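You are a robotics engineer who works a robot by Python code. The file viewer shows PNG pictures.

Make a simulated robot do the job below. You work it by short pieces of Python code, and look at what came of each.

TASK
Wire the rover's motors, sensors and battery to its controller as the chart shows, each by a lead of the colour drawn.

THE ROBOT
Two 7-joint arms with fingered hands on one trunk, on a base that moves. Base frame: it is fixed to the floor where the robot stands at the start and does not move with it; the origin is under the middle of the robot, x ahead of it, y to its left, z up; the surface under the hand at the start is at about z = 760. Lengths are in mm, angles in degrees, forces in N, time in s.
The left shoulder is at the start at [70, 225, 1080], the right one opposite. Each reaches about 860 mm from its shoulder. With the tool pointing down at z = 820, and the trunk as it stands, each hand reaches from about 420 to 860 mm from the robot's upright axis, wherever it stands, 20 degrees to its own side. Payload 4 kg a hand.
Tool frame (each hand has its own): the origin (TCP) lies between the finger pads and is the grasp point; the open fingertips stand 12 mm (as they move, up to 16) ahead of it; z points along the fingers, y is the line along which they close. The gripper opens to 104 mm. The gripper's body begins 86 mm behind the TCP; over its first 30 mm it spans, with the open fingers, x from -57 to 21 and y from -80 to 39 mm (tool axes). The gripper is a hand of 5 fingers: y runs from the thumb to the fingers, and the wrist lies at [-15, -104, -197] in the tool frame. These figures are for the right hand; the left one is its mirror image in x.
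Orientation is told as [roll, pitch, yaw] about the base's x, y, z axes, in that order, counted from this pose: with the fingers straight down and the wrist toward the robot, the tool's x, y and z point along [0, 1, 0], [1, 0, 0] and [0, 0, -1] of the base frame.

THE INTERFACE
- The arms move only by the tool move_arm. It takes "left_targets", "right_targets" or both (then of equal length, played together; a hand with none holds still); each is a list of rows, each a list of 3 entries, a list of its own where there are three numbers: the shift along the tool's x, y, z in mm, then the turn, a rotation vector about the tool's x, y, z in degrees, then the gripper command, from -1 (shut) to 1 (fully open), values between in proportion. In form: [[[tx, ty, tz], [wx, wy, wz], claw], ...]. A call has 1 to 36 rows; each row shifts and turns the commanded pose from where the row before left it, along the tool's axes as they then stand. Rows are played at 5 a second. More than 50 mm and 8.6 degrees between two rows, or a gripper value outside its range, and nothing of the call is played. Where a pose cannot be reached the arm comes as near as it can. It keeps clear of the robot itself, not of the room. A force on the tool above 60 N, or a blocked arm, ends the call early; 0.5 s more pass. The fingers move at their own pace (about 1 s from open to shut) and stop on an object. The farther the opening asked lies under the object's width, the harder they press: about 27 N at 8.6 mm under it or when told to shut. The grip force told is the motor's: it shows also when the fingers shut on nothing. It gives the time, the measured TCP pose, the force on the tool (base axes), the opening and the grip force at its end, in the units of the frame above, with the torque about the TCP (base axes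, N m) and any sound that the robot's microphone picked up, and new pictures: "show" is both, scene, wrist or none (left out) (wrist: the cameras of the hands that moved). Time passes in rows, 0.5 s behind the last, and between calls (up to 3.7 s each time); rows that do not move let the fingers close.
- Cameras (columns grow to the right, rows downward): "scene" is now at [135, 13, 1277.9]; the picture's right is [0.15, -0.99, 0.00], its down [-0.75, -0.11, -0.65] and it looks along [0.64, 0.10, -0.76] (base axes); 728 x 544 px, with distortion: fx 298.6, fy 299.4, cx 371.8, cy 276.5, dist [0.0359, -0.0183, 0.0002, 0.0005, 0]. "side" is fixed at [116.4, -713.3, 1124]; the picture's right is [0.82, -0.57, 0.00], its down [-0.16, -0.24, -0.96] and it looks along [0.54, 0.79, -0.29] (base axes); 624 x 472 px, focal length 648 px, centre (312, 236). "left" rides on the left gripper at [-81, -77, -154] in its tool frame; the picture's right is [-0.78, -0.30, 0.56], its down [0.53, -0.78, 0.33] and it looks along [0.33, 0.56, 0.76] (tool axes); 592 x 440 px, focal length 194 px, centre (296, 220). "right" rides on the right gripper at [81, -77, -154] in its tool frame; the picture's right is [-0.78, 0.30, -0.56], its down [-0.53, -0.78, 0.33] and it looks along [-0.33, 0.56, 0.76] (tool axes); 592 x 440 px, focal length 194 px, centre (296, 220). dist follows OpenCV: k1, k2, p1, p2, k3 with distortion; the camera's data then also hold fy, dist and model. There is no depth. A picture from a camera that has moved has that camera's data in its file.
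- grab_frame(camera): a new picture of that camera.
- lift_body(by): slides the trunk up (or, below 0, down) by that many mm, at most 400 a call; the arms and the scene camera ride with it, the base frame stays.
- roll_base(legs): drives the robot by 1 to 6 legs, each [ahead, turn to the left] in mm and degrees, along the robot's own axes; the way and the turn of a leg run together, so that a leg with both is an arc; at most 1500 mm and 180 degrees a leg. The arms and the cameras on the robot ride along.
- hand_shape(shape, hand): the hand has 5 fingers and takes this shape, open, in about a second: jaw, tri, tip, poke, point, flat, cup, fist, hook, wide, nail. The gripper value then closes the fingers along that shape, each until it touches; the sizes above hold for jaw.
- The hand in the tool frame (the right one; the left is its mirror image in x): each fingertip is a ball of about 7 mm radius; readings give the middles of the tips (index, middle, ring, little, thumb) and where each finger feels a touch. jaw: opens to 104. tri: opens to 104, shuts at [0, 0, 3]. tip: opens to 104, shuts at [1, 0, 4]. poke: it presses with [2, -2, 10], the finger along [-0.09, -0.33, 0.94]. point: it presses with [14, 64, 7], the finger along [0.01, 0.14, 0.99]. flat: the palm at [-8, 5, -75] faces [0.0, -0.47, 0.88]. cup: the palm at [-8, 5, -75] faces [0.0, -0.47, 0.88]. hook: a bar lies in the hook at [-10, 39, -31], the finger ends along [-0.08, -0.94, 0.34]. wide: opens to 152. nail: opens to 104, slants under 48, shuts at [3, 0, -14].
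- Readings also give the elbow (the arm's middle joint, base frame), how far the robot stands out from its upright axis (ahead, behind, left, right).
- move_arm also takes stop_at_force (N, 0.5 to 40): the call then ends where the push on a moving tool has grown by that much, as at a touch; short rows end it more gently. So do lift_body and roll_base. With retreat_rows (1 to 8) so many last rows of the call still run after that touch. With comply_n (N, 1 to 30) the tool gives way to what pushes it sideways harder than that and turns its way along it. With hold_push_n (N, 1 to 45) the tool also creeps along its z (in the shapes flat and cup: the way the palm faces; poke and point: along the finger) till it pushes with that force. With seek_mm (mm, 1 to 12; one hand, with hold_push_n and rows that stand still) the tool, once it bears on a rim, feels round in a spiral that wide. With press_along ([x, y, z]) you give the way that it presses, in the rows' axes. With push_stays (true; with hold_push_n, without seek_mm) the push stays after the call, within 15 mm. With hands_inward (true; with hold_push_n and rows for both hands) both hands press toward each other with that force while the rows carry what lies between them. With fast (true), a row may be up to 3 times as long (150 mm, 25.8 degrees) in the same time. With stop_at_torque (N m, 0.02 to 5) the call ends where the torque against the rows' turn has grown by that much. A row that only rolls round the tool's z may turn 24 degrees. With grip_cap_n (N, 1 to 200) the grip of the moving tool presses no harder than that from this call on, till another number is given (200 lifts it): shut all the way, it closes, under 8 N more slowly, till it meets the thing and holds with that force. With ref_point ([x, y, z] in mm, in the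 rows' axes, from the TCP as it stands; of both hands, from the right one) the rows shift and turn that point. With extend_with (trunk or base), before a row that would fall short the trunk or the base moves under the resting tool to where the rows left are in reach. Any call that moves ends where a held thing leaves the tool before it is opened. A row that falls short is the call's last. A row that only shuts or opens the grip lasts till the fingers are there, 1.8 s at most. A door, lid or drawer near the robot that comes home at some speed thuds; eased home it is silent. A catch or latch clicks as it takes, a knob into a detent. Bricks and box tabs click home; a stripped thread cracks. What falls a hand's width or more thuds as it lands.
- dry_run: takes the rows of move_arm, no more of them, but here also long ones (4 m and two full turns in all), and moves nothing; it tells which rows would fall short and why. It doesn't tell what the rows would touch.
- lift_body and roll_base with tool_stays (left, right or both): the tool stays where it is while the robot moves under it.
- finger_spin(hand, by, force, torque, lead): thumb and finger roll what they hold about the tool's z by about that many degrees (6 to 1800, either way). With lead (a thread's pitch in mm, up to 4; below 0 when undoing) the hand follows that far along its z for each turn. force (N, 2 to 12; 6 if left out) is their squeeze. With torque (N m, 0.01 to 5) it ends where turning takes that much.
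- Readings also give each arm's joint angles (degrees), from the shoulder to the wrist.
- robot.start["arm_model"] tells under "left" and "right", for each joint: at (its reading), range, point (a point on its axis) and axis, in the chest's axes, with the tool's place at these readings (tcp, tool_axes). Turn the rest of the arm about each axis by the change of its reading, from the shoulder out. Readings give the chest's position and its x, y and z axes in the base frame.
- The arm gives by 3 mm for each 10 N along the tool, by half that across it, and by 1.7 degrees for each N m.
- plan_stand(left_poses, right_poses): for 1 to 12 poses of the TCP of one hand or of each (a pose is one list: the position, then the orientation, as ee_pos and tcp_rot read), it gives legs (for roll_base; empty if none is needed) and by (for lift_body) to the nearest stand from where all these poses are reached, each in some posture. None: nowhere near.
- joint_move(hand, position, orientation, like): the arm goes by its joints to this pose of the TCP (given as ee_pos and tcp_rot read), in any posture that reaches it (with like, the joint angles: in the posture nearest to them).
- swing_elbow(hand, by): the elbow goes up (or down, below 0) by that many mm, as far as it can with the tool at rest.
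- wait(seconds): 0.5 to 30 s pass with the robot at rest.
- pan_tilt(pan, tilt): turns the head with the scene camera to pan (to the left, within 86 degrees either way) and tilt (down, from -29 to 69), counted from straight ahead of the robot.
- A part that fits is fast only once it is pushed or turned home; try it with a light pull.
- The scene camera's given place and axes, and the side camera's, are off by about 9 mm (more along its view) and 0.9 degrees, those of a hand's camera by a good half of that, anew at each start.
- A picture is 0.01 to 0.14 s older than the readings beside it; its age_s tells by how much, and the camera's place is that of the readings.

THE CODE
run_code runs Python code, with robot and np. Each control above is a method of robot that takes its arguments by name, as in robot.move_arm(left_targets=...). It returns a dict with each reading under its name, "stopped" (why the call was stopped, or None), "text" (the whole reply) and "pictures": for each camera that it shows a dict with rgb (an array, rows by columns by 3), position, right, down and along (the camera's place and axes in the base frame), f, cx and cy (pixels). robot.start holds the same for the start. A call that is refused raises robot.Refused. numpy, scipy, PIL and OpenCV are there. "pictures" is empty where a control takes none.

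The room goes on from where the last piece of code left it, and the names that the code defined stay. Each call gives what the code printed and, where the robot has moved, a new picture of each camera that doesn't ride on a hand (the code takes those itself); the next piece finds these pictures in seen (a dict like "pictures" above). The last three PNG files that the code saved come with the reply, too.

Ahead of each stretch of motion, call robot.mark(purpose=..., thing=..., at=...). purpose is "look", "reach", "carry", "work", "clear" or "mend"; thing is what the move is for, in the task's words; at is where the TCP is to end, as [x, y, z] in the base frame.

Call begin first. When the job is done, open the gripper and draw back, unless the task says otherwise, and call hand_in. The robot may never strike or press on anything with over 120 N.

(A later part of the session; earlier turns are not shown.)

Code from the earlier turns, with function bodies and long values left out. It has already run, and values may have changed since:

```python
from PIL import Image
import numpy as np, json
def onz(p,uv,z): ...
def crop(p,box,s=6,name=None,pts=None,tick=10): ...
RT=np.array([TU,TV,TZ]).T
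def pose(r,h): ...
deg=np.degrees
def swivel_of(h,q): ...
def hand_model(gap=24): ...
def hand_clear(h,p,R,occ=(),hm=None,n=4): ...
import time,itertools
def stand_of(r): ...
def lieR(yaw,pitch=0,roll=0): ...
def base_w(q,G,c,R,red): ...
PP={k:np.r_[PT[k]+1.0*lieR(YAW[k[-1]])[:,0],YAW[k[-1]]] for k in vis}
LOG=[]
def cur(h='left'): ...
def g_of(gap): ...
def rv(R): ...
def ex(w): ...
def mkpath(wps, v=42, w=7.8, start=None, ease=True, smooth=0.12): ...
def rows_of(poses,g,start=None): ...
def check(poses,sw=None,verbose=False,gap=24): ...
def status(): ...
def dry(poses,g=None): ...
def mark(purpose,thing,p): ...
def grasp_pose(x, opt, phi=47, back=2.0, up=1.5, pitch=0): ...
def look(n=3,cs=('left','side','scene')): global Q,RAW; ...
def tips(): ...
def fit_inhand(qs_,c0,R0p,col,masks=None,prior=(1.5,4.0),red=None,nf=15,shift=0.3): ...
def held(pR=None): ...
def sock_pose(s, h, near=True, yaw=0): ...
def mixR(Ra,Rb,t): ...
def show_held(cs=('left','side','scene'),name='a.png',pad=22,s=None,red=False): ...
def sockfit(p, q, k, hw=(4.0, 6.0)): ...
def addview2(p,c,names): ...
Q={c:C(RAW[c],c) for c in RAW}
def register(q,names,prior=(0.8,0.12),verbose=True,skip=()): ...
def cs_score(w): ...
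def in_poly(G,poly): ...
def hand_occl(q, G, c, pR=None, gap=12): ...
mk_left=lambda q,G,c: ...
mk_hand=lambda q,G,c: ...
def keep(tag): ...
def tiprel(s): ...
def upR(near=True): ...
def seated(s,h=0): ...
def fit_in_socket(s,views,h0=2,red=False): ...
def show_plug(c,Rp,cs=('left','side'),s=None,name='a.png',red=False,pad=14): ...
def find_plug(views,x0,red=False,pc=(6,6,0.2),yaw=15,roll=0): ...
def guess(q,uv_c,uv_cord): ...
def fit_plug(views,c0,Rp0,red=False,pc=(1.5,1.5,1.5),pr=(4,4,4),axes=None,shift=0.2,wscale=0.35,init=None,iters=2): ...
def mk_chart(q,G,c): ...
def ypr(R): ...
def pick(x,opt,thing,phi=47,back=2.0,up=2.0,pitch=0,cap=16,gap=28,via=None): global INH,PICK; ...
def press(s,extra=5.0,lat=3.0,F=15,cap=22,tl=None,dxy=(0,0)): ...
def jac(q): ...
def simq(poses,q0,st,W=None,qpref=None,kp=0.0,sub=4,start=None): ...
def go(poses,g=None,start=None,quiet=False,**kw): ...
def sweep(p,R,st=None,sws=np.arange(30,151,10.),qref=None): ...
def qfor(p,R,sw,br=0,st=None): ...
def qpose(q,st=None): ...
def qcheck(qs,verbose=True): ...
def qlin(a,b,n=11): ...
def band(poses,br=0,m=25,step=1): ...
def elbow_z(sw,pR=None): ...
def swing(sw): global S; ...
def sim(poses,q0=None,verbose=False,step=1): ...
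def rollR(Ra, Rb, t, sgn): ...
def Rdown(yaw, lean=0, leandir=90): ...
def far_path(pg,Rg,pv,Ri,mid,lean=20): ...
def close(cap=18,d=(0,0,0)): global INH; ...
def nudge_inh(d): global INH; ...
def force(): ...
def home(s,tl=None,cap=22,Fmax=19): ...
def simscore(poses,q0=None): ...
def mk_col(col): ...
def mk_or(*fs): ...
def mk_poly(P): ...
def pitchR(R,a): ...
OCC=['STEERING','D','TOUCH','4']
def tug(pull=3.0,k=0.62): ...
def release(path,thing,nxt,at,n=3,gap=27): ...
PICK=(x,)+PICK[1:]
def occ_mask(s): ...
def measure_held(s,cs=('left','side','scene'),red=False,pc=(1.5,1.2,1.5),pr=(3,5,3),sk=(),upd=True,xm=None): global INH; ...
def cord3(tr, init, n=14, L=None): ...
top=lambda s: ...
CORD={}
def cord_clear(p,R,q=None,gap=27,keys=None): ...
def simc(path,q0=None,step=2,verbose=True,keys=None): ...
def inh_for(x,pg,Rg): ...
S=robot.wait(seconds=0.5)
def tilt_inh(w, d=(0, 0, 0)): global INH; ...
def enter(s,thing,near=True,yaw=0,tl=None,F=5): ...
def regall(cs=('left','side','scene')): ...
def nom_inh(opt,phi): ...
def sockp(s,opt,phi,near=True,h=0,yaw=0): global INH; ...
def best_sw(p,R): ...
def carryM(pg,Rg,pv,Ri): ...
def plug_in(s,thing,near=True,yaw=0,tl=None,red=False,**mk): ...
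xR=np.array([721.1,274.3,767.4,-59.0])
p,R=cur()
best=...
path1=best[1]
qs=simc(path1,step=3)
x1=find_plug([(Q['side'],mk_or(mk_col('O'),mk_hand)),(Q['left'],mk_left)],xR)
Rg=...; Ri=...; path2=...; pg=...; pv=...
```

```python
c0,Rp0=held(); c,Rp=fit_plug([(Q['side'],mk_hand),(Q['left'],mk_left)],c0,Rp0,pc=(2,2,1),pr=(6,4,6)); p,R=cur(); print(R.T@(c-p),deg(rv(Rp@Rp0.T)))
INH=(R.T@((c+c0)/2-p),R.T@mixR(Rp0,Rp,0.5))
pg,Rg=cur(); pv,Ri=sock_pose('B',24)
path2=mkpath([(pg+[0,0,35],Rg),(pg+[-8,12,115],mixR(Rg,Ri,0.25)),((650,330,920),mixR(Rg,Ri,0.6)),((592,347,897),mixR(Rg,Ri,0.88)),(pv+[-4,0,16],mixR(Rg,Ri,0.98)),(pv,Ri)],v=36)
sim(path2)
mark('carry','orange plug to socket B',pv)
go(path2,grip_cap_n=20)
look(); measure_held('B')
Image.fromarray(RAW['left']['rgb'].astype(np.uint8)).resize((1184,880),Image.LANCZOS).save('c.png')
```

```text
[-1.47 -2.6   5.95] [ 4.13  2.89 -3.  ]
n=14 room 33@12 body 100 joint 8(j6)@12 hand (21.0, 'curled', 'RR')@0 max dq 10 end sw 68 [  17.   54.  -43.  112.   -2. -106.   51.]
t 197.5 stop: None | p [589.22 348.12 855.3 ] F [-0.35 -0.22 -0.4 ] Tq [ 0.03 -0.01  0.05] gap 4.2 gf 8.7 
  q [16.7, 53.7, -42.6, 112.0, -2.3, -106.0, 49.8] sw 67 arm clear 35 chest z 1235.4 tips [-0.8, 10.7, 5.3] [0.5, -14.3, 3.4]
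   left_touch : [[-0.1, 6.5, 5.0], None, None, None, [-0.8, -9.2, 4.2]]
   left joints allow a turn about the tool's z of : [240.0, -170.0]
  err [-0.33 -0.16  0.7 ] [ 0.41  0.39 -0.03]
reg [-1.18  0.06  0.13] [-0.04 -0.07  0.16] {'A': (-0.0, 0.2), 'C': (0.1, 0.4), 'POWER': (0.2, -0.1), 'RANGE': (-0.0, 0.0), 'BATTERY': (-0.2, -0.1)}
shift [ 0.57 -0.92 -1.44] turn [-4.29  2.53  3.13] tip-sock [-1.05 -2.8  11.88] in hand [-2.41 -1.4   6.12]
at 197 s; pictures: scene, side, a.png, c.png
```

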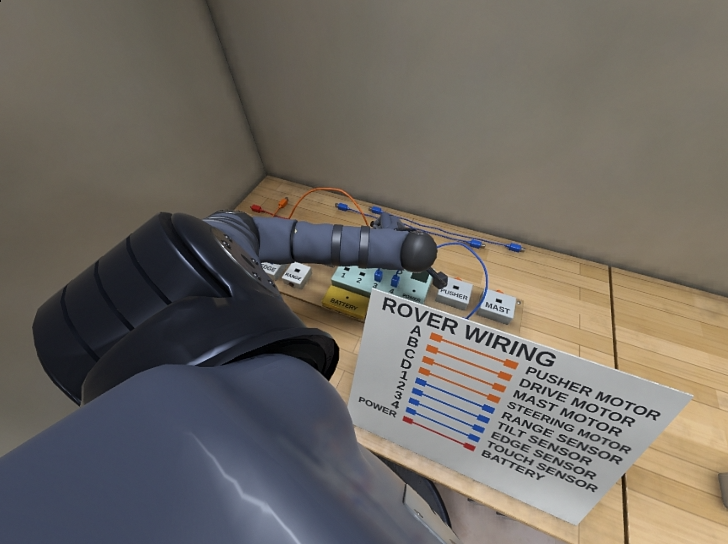

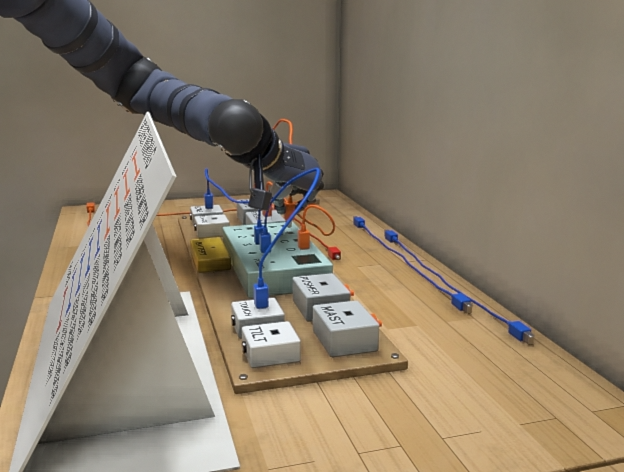

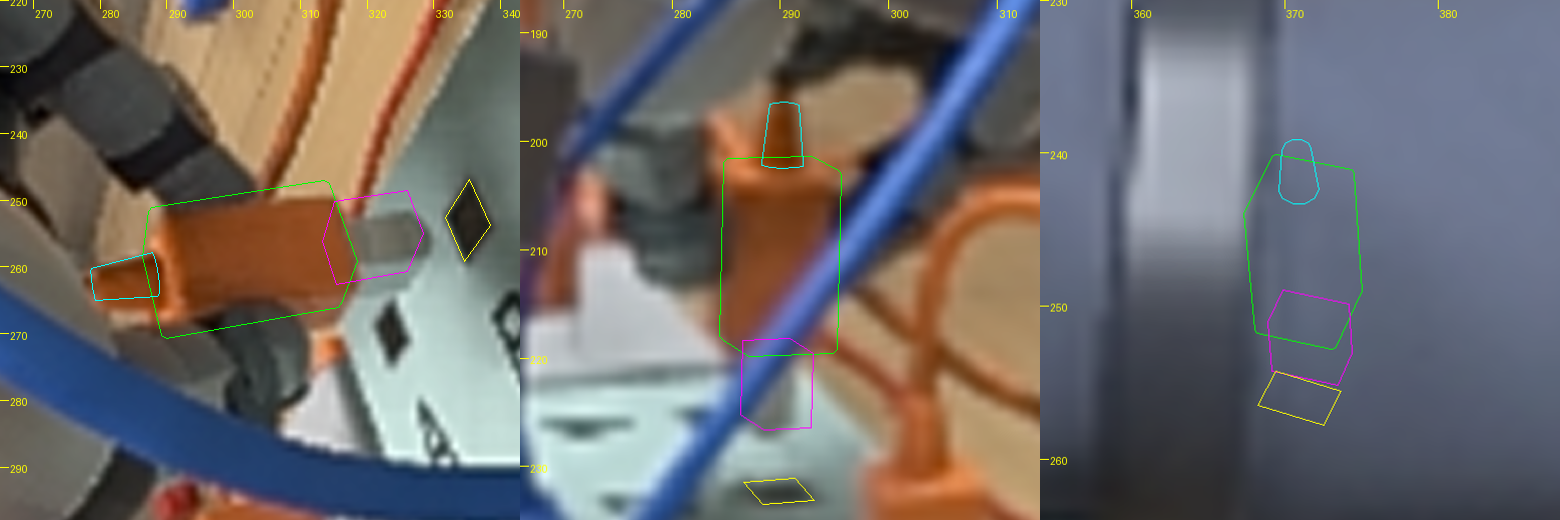

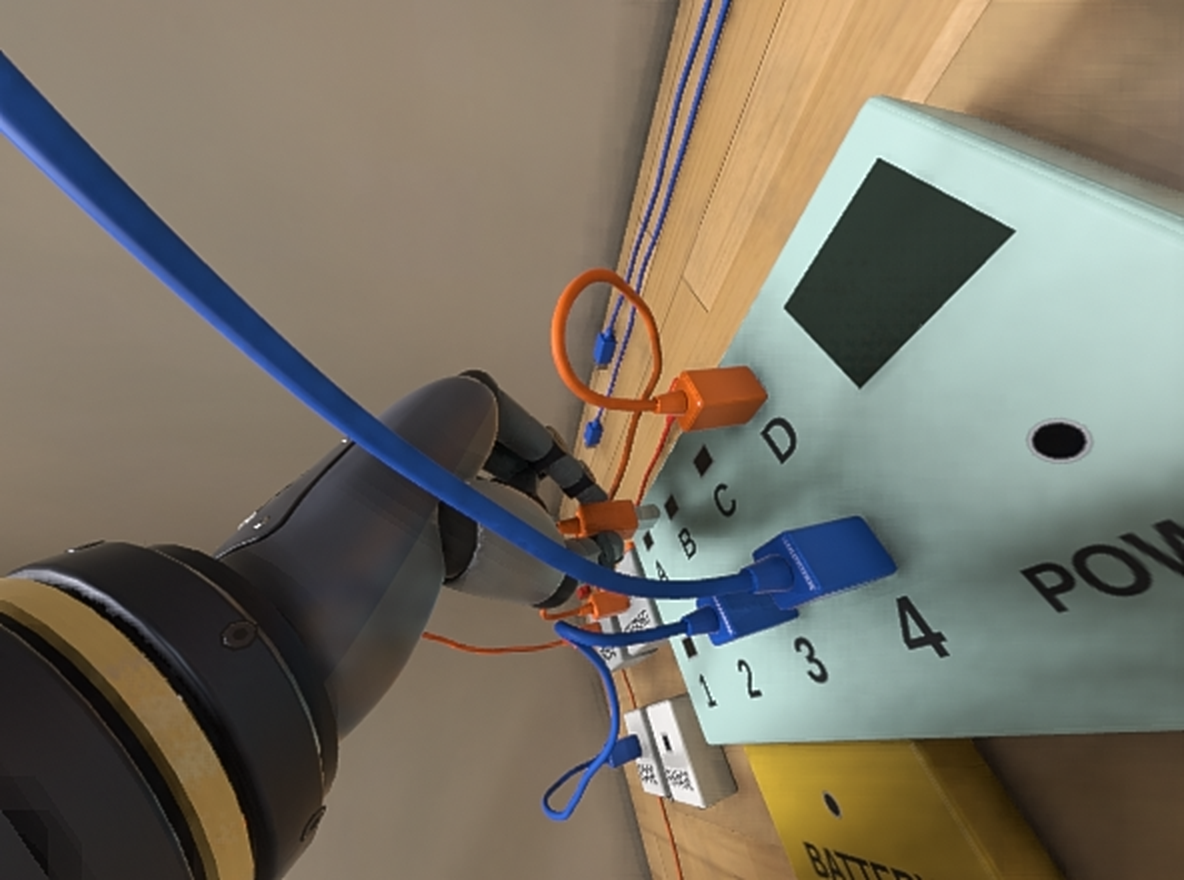

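```python
Sp=[L for L in LOG if abs(L['t']-194.2)<0.06][0]; pp,Rpk=pose(Sp,'left'); pp=pp@RT; Rpk=RT.T@Rpk
def at_pick(I): return (pp+Rpk@I[0]).round(1),ypr(Rpk@I[1]).round(1)
print('now',at_pick(INH))
look(n=6); regall(('left','side'))
I0=(Rpk.T@(np.array([720.3,273.5,767.8])-pp),Rpk.T@lieR(-61,1,2)); INH=I0; c0,Rp0=held(); print('prior tip',tiprel('B'))
mo=mk_poly([(296,236),(312,236),(306,248.5),(298,249.5)]); mo2=mk_poly([(316,236),(326,236),(320,253),(315.5,249)]); mo3=mk_poly([(309,267.5),(318,266),(318,280),(309,280)])
ms=mk_poly([(280,195),(287,195),(287,202),(282,204)]); ms2=mk_poly([(295.5,198),(303,198),(303,226),(295.5,226)]); ms3=mk_poly([(292.5,199),(297,199),(297,203),(292.5,202)])
c,Rp=fit_plug([(Q['side'],mk_or(mk_col('O'),mk_hand,ms,ms2,ms3)),(Q['left'],mk_or(mk_left,mo,mo2,mo3))],c0,Rp0,pc=(2,2,0.8),pr=(4,4,5)); p,R=cur()
INH=(R.T@(c-p),R.T@Rp); print(tiprel('B'),deg(rv(Rp@Rp0.T)),at_pick(INH))
show_plug(c,Rp,s='B',pad=9)
```

```text
now (array([721. , 271.9, 769.6]), array([-63.4,  -1.9,  -3.3]))
prior tip [ 0.16  0.32 13.45]
[-1.1   1.96 11.3 ] [3.51 0.61 4.36] (array([720.5, 271.1, 767.6]), array([-61.7,   4.5,  -2.4]))
at 197 s; pictures: a.png
```

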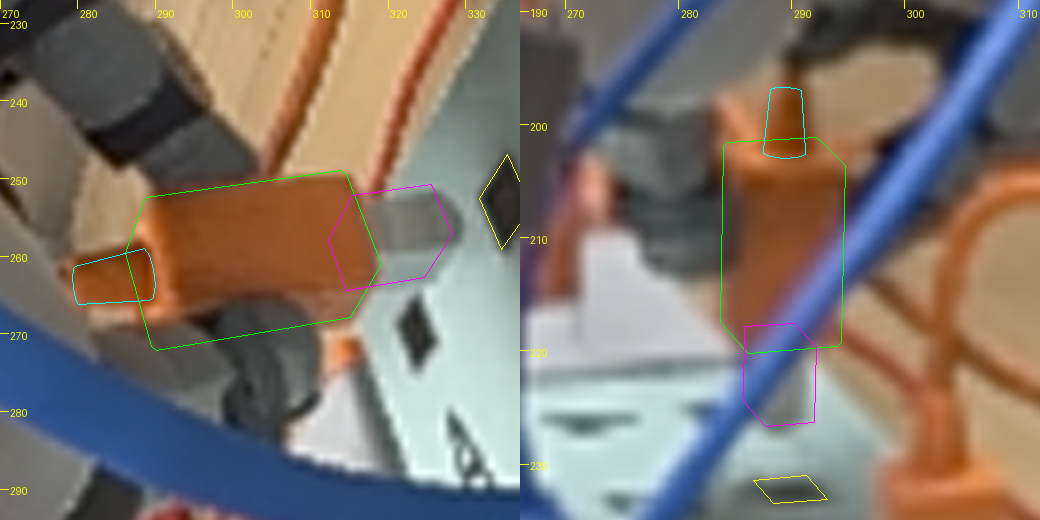

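```python
tilt_inh((-2.2,0,-1.5),(-0.2,-0.2,-0.2)); print(tiprel('B'),hand_clear('left',*sock_pose('B',0),OCC)); sim([sock_pose('B',14),sock_pose('B',0)])
plug_in('B','orange plug into socket B',cs=('left','side'))
```

```text
[-1.28  0.27 11.06] [(11.0, 'tips', 'ctl'), (20.1, 'fingers', 'ctl'), (25.7, 'fingers', 'plug3'), (31.0, 'fingers', 'plugD')]
n=2 room 33@0 body 123 joint 11(j6)@0 hand (11.0, 'tips', 'ctl')@1 max dq 2 end sw 67 [  15.   53.  -44.  110.   -5. -103.   52.]
before [0.33 0.37 1.91] None
t 200.3 stop: stopped in row 7 (left hand): the force on the tool changed by as much as was asked; the commanded pose now lies on the row's line, as far along as the tool got | p [591.78 347.39 840.2 ] F [ 0.35  0.22 -1.1 ] Tq [-0.02 -0.04  0.01] gap 4.7 gf 20.3 
  q [16.4, 53.3, -44.8, 110.1, -4.0, -103.7, 52.3] sw 68 arm clear 34 chest z 1236.6 tips [-0.8, 10.7, 5.3] [0.7, -12.6, 2.9]
   left_touch : [[-0.6, 8.7, 4.8], None, None, None, [0.0, -7.9, 2.5]]
   left joints allow a turn about the tool's z of : [240.0, -170.0]
   stopped in row 7 (left hand) : the force on the tool changed by as much as was asked; the commanded pose now lies on the row's line, as far along as the tool got
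  err [ 1.91 -0.52  5.41] [-0.2   0.2  -0.11]
tip [ 1.87 -0.56 -4.09]
  tip [-0.14  0.38 -8.61] F [1.93 0.54 7.8 ] grip 21.3 None None
  tip [  0.87  -1.02 -13.51] F [ 0.89 -1.07 10.5 ] grip 21.9 snap None
heard snap
tug: rose 2.8 F [ 1.79  0.67 -4.05]
held True
reg [-1.57 -1.52 -0.42] [-0.03 -0.    0.09] {'C': (0.1, 0.2), 'POWER': (0.2, -0.1), 'RANGE': (-0.0, 0.0), 'BATTERY': (-0.1, -0.0)}
shift [ 1.63 -0.34  1.5 ] turn [10.54  9.39  2.71] tip-sock [-3.92  3.98 -8.44] in hand [-1.26 -0.77  6.21]
at 204 s; pictures: scene, side, a.png
```

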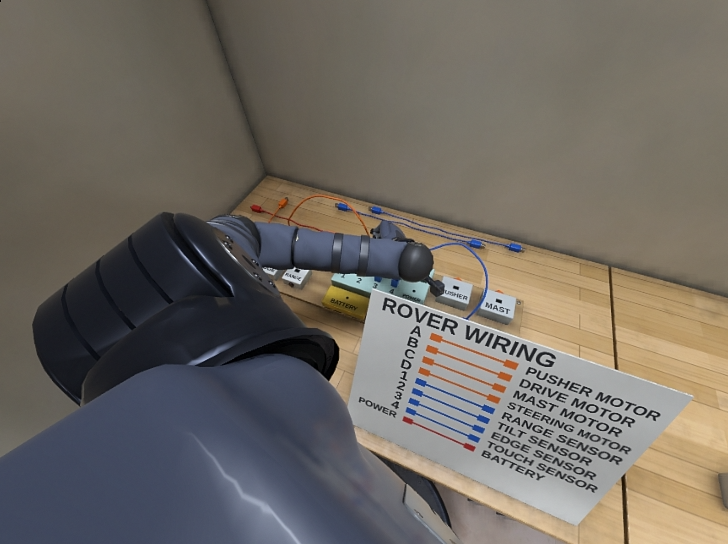

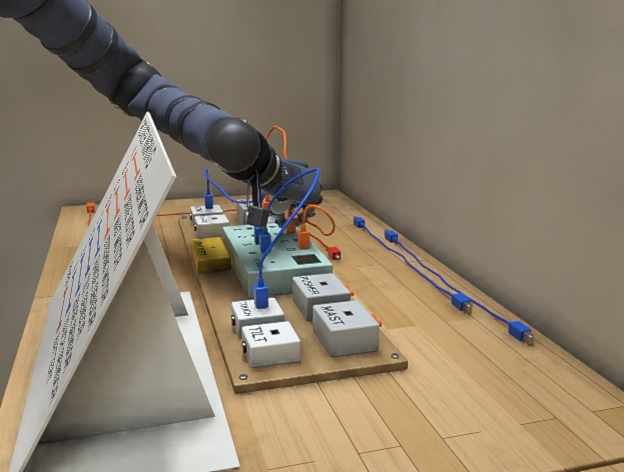

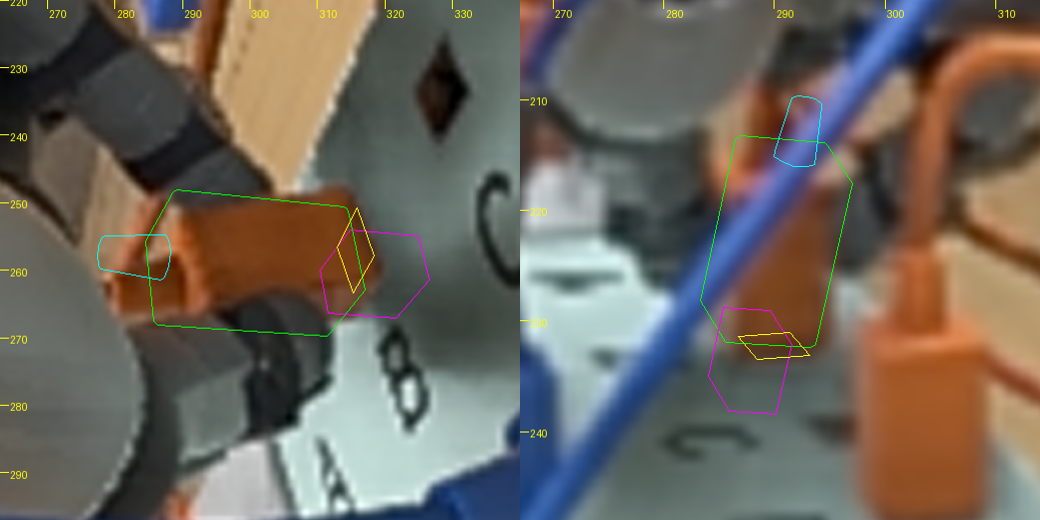

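```python
del CORD['DRIVE']
xT=np.array(PP['B2R'],float); look(n=5); regall(('side','scene')); print(find_plug([(Q['side'],None),(Q['scene'],None)],xT),xT)
pg,Rg=grasp_pose(xT,2,44); print(hand_clear('left',pg,Rg,OCC,hand_model(23)),cord_clear(pg,Rg)); sweep(pg,Rg,sws=np.arange(40,131,15.))
p,R=cur()
path1=mkpath([(p-R[:,2]*8+[0,0,16],R),(p+[-4,-8,70],mixR(R,Rg,0.12)),((620,315,935),mixR(R,Rg,0.35)),((710,220,925),mixR(R,Rg,0.7)),(pg+[-6,15,105],mixR(R,Rg,0.96)),(pg+[0,0,55],Rg)],v=40)
qs=simc(path1,step=2,keys=['4','D'])
pv,Ri=sockp('TILT',2,44,False,h=24); print(hand_clear('left',*sockp('TILT',2,44,False),OCC)); sweep(pv,Ri,sws=np.arange(40,131,15.))
```

```text
[774.82 111.62 767.26 -81.66] [771.93 108.19 767.   -89.35]
[(3.8, 'curled', 'table'), (10.3, 'fingers', 'table'), (23.5, 'palm', 'table'), (24.6, 'fingers', 'back')] [(3, 'D', 'wrist'), (69, '4', 'wrist'), (92, '3', 'wrist')]
  sw 40 room 55 body 83 [ 29.  30. -24.  51.  75. -24.  16.] [-105.   24. -164.]
  sw 55 room 70 body 94 [ 33.  35. -40.  51.  85. -18.  19.] [ -95.   18. -161.]
  sw 70 room 83 body 102 [ 39.  39. -57.  51. 100. -11.  18.] [ -80.   11. -162.]
  sw 85 room 87 body 108 [ 47.  42. -75.  51. 136.  -5.  -5.] [-44.   5. 175.]
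  sw 100 room 87 body 111 [  55.   43.  -95.   51. -131.   -5.  -84.] [49.  5. 96.]
  sw 115 room 87 body 112 [  63.   41. -114.   51.  -99.  -11. -104.] [81. 11. 76.]
  sw 130 room 87 body 110 [  70.   38. -132.   51.  -85.  -18. -105.] [95. 18. 75.]
n=14 room 30@0 body 87 joint 9(j6)@0 hand (9.1, 'tips', 'plugB')@0 max dq 9 end sw 36 [ 27.  32. -18.  64.  60. -32.  31.]
cords (12, '4', 'palm') @ 0
  0 [588. 342. 855.] sw 67 [  17.   53.  -44.  112.   -3. -106.   51.] (9.1, 'tips', 'plugB') (12, '4', 'palm')
  2 [587. 337. 914.] sw 68 [  13.   63.  -30.  124.   13. -101.   56.] (58.7, 'tips', 'plugB') (67, 'D', 'tips')
  4 [619. 316. 935.] sw 67 [ 11.  66. -19. 122.  26. -89.  59.] (82.8, 'tips', 'plugB') (69, 'D', 'tips')
  6 [661. 277. 932.] sw 60 [ 13.  61. -15. 113.  33. -76.  58.] (89.0, 'tips', 'plugD') (56, 'D', 'tips')
  8 [708. 223. 926.] sw 51 [ 19.  53. -15. 101.  39. -65.  55.] (89.5, 'fingers', 'back') (76, 'D', 'tips')
  10 [751. 157. 901.] sw 42 [ 24.  42. -16.  85.  44. -51.  49.] (46.2, 'fingers', 'back') (108, '4', 'flange')
  12 [771. 116. 845.] sw 37 [ 27.  33. -17.  68.  56. -36.  36.] (25.6, 'fingers', 'back') (56, 'D', 'wrist')
  13 [772. 113. 826.] sw 36 [ 27.  32. -18.  64.  60. -32.  31.] (24.6, 'fingers', 'back') (38, 'D', 'wrist')
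[(9.3, 'tips', 'TILT_m'), (17.0, 'fingers', 'TILT_m'), (23.4, 'fingers', 'plugTOUCH'), (29.5, 'palm', 'plugTOUCH')]
  sw 40 room 40 body 78 [  26.   28.  -28.   84.   91.  -91. -142.] [-89.  91.  38.]
  sw 55 room 60 body 95 [  33.   36.  -43.   84.  102.  -81. -143.] [-78.  81.  37.]
  sw 70 room 81 body 108 [  43.   42.  -61.   84.  113.  -71. -146.] [-67.  71.  34.]
  sw 85 room 102 body 116 [  55.   45.  -81.   84.  127.  -62. -152.] [-53.  62.  28.]
  sw 100 room 115 body 119 [  69.   45. -103.   84.  142.  -55. -160.] [-38.  55.  20.]
  sw 115 room 108 body 117 [  82.   41. -122.   84.  160.  -50. -172.] [-20.  50.   8.]
  sw 130 room 93 body 112 [  91.   35. -140.   84.  180.  -48.  175.] [-0. 48. -5.]
at 204 s; pictures: none, as the robot has not moved
```

```python
def tilt_path(pg,Rg,pv,Ri):
    return mkpath([(pg+[-3,0,40],Rg),((735,75,870),Rdown(-35,34)),((685,40,885),Rdown(-90,25)),((630,20,875),Rdown(-145,33)),((585,pv[1],865),Ri),(pv+[22,0,10],Ri),(pv,Ri)],start=(pg,Rg),v=35,w=7.5)
path2=tilt_path(pg,Rg,pv,Ri)
for sw in (36,50,65,75):
    print(sw,end=' '); sim(path2,qfor(pg,Rg,sw))
qs2=simc(path2,qfor(pg,Rg,50),step=2,keys=['4','D'])
```

```text
36 n=30 room 33@22 body 84 joint 19(j6)@25 hand (25.6, 'curled', 'table')@0 max dq 12 end sw 48 [  29.   32.  -36.   84.   96.  -86. -142.]
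50 n=30 room 43@22 body 88 joint 20(j7)@26 hand (25.6, 'curled', 'table')@0 max dq 13 end sw 53 [  32.   35.  -42.   84.  101.  -82. -143.]
65 n=30 room 53@22 body 91 joint 20(j7)@26 hand (25.6, 'curled', 'table')@0 max dq 16 end sw 59 [  35.   38.  -48.   84.  105.  -78. -144.]
75 n=30 room 58@21 body 93 joint 19(j7)@26 hand (25.6, 'curled', 'table')@0 max dq 22 end sw 63 [  38.   40.  -52.   84.  108.  -76. -144.]
n=30 room 43@22 body 88 joint 20(j7)@26 hand (25.6, 'curled', 'table')@0 max dq 13 end sw 53 [  32.   35.  -42.   84.  101.  -82. -143.]
cords (-27, '4', 'flange') @ 28
  0 [771. 113. 793.] sw 52 [ 31.  37. -35.  57.  74. -21.  29.] (25.6, 'curled', 'table') (15, 'D', 'wrist')
  2 [762. 107. 835.] sw 55 [ 32.  41. -37.  66.  73. -23.  26.] (26.7, 'palm', 'back') (42, 'D', 'wrist')
  4 [747.  89. 860.] sw 57 [ 33.  43. -38.  70.  79. -24.  11.] (32.4, 'palm', 'back') (56, '4', 'cam')
  6 [732.  73. 871.] sw 56 [ 34.  43. -38.  72.  87. -27. -10.] (41.5, 'palm', 'back') (41, '4', 'cam')
  8 [719.  62. 878.] sw 52 [ 35.  40. -35.  69.  98. -35. -34.] (50.3, 'palm', 'back') (30, '4', 'cam')
  10 [706.  52. 882.] sw 49 [ 37.  38. -33.  66. 103. -45. -52.] (63.2, 'palm', 'back') (25, '4', 'cam')
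  12 [693.  44. 885.] sw 48 [ 40.  36. -33.  63. 105. -54. -66.] (80.6, 'palm', 'back') (25, '4', 'cam')
  14 [679.  37. 885.] sw 46 [ 42.  34. -34.  59. 106. -63. -81.] (78.7, 'wrist', 'back') (25, '4', 'cam')
  16 [664.  30. 883.] sw 45 [ 45.  32. -34.  54. 108. -71. -96.] (69.5, 'wrist', 'back') (26, '4', 'cam')
  18 [650.  23. 879.] sw 44 [  48.   29.  -36.   49.  108.  -79. -110.] (62.2, 'wrist', 'back') (37, '4', 'cam')
  20 [634.  20. 876.] sw 45 [  50.   27.  -38.   46.  107.  -87. -123.] (58.8, 'wrist', 'back') (55, '4', 'cam')
  22 [619.  21. 873.] sw 47 [  50.   27.  -39.   48.  105.  -91. -135.] (60.0, 'tips', 'MAST_m') (36, '4', 'palm')
  24 [603.  23. 869.] sw 48 [  49.   28.  -41.   52.  104.  -93. -146.] (53.4, 'tips', 'MAST_m') (18, '4', 'palm')
  26 [572.  23. 863.] sw 50 [  44.   31.  -41.   62.  102.  -92. -152.] (46.0, 'tips', 'MAST_m') (-1, '4', 'palm')
  28 [498.  23. 849.] sw 53 [  34.   35.  -41.   82.  101.  -84. -143.] (40.3, 'tips', 'MAST_m') (-27, '4', 'flange')
  29 [484.  23. 842.] sw 53 [  32.   35.  -42.   84.  101.  -82. -143.] (33.3, 'tips', 'TILT_m') (-25, '4', 'flange')
at 204 s; pictures: none, as the robot has not moved
```

```python
release(path1,'orange plug in socket B','right plug of the blue lead (for TILT)',pg,gap=25)
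look(n=5); regall(('side','scene'))
b3=mk_poly([(440,280),(452,287),(475,297),(485,305),(482,308),(468,298),(455,292),(438,284)])
x1=find_plug([(Q['side'],mk_or(b3,mk_hand)),(Q['left'],mk_left),(Q['scene'],mk_hand)],xT); print(x1)
show_plug(x1[:3],lieR(x1[3]),cs=('left','side','scene'))
crop(Q['side'],(180,110,400,290),6).save('b.png')
Image.fromarray(RAW['left']['rgb'].astype(np.uint8)).resize((1184,880),Image.LANCZOS).save('c.png')
```

```text
t 209.4 stop: None | p [771.55 113.11 824.6 ] F [ 0.32 -0.32  0.6 ] Tq [0.01 0.04 0.01] gap 25.5 gf 0.1 
  q [26.9, 31.5, -16.8, 63.1, 59.8, -33.0, 29.9] sw 35 arm clear 67 chest z 1237.2 tips [0.3, 20.2, 3.6] [0.0, -21.2, 3.2]
   left joints allow a turn about the tool's z of : [0.0, -100.0]
  err [-0.33  0.55 -1.19] [ 0.3   0.1  -0.16]
[772.7  109.43 767.14 -87.52]
at 209 s; pictures: scene, side, a.png, b.png, c.png
```

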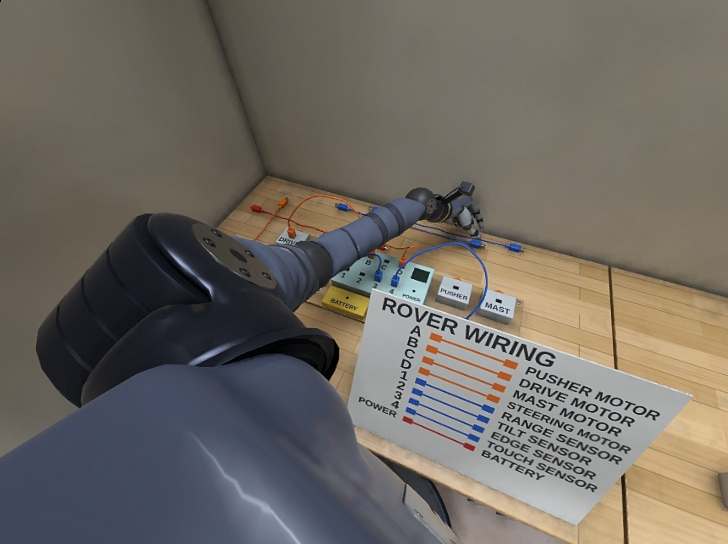

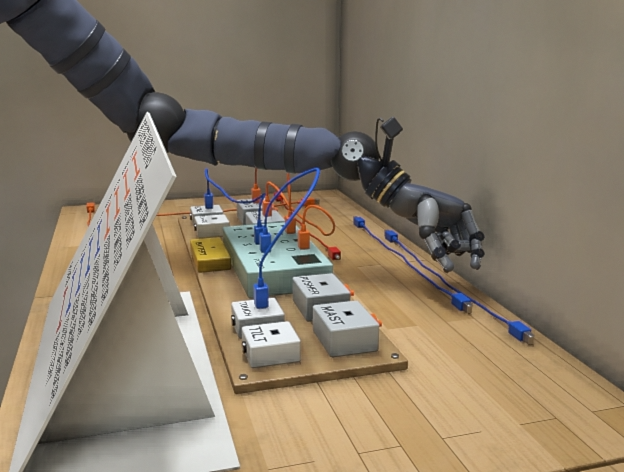

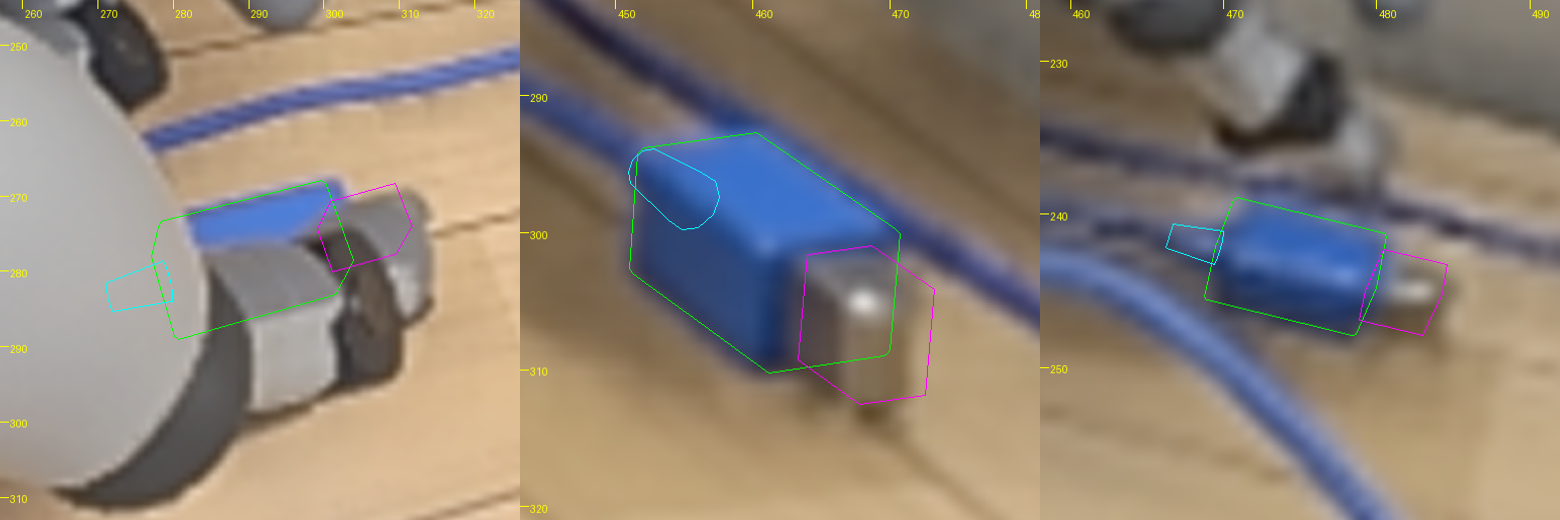

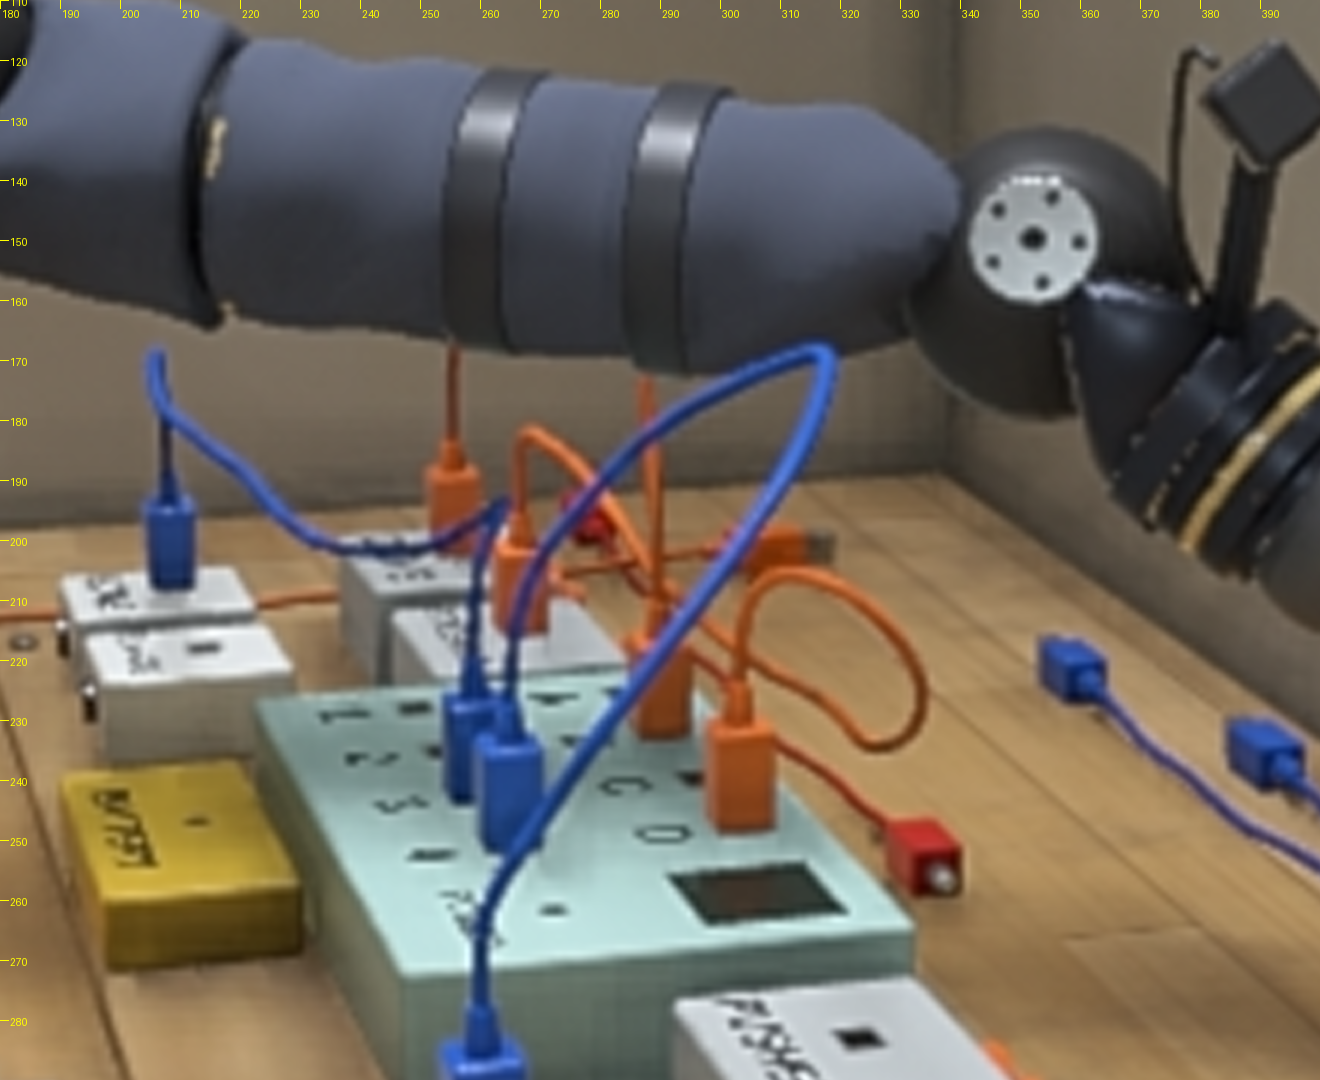

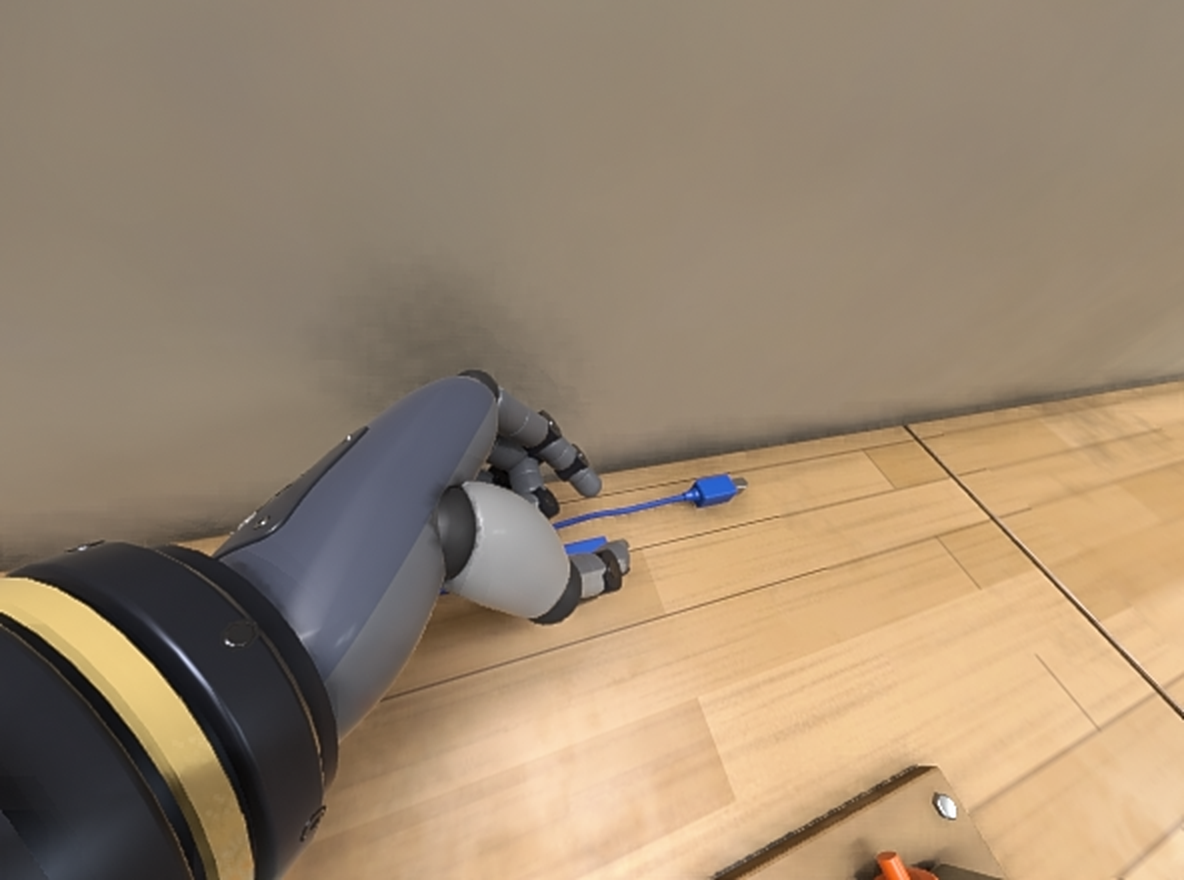

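```python
print(onz(Q['left'],(290,258.5),762),onz(Q['left'],(305,255.5),762),onz(Q['scene'],(474,237.3),762))
pick(np.array([771.8,108.5,767,-88.8]),2,'right plug of the blue lead (for TILT)',phi=44,gap=22,up=2.0)
if not S['stopped'] or cur()[0][2]<PICK[2][2]+3:
    close(18)
    look(); regall(('side','scene'))
    c0,Rp0=held(); c,Rp=fit_plug([(Q['side'],mk_or(b3,mk_hand)),(Q['left'],mk_left),(Q['scene'],mk_hand)],c0,Rp0,pc=(2,2,0.7),pr=(4,3,5)); p,R=cur(); print(R.T@(c-p),c,ypr(Rp))
    show_plug(c,Rp,cs=('left','side','scene'))
```

```text
[800.19 101.33 762.  ] [800.33  80.2  762.  ] [800.64 115.25 762.  ]
[(4.3, 'curled', 'table'), (10.8, 'fingers', 'table'), (24.0, 'palm', 'table'), (25.3, 'fingers', 'back')]
above: err [-1.51 -0.43  0.01] None
t 211.6 stop: None | p [772.91 112.19 771.8 ] F [-0.95 -0.    0.5 ] Tq [0.01 0.   0.03] gap 23.8 gf 0.0 
  q [28.4, 27.3, -16.9, 50.9, 70.7, -27.1, 13.7] sw 33 arm clear 48 chest z 1237.2 tips [0.3, 18.1, 3.8] [-1.3, -19.0, 3.5]
   left_touch : [None, None, None, None, [4.5, -20.3, 10.9]]
   left joints allow a turn about the tool's z of : [0.0, 0.0]
  err [ 1.81 -0.51  0.51] [-0.1  -0.   -0.21]
t 213.3 stop: None | p [772.69 111.91 771.6 ] F [ 0.32  0.32 -0.1 ] Tq [-0.01  0.01  0.02] gap 15.3 gf 8.6 
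  q [28.4, 27.2, -16.9, 50.9, 70.7, -27.1, 13.7] sw 33 arm clear 47 chest z 1237.2 tips [-1.1, 12.1, 4.2] [-1.0, -14.7, 2.2]
   left_mean force : [-0.16, 0.19, 0.52]
   left_touch : [[-1.4, 8.2, 2.9], None, None, None, [-1.5, -7.8, 3.1]]
   right_mean force : [0.09, 0.13, 0.05]
   left joints allow a turn about the tool's z of : [0.0, 0.0]
  err [-0.22 -0.28 -0.2 ] [0. 0. 0.]
in hand [ 0.24 -1.3   4.94]
[-0.55 -0.69  5.01] [772.07 107.91 768.52] [-89.98   3.46  -1.47]
at 213 s; pictures: scene, side, a.png
```

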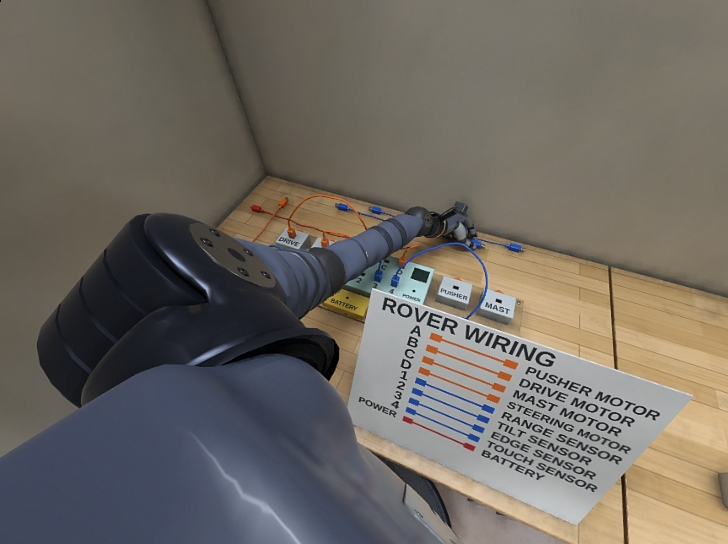

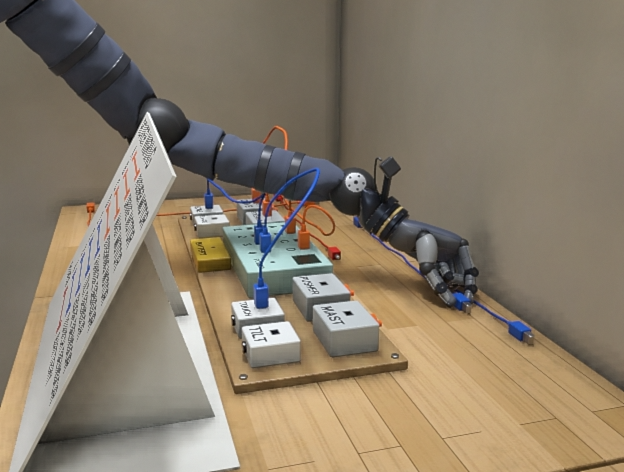

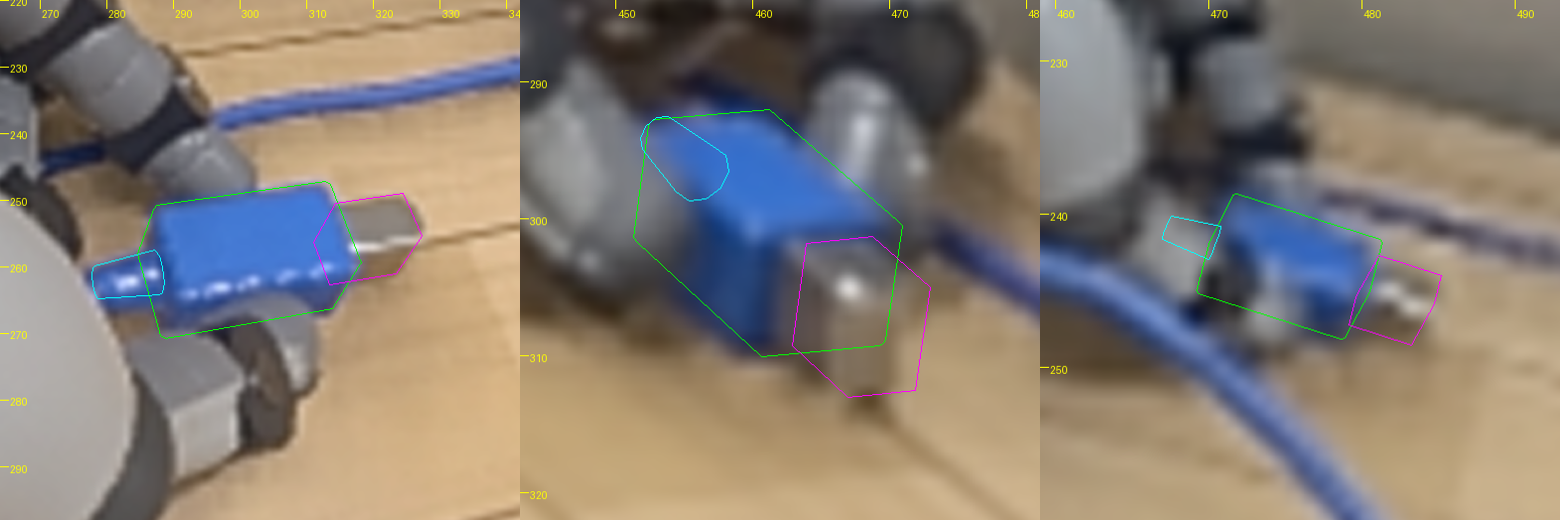

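```python
p,R=cur(); INH=(R.T@(np.array([772.0,108.0,768.0])-p),R.T@lieR(-89.7,1,0))
pg,Rg=cur(); pv,Ri=sock_pose('TILT',24,False)
path2=tilt_path(pg,Rg,pv,Ri); qs=simc(path2,verbose=False,keys=['4']); dry(path2)
k=max(i for i,(a,b) in enumerate(path2) if a[0]>565)+1; print(k,len(path2))
mark('carry','blue plug to the TILT sensor',pv)
go(path2[:k],grip_cap_n=20)
look()
crop(Q['side'],(180,100,480,380),4).save('b.png')
Image.fromarray(RAW['left']['rgb'].astype(np.uint8)).resize((1184,880),Image.LANCZOS).save('c.png')
```

```text
n=30 room 30@24 body 82 joint 18(j6)@25 hand (25.3, 'fingers', 'back')@0 max dq 12 end sw 46 [  29.   31.  -35.   83.   95.  -88. -141.]
cords (-26, '4', 'flange') @ 28
every row is in reach
27 30
t 219.2 stop: None | p [573.05  23.12 862.5 ] F [ 0.63  0.32 -0.2 ] Tq [ 0.03  0.02 -0.01] gap 15.3 gf 8.9 
  q [43.1, 27.6, -35.4, 61.1, 96.6, -95.9, -150.1] sw 44 arm clear 32 chest z 1235.7 tips [-1.2, 11.7, 3.4] [-1.0, -14.7, 2.2]
   left_touch : [[-0.9, 8.6, 3.1], None, None, None, [-0.1, -8.5, 3.2]]
   left joints allow a turn about the tool's z of : [40.0, -120.0]
  err [ 1.03  0.69 -0.48] [0.3  0.11 0.07]
at 220 s; pictures: scene, side, b.png, c.png
```

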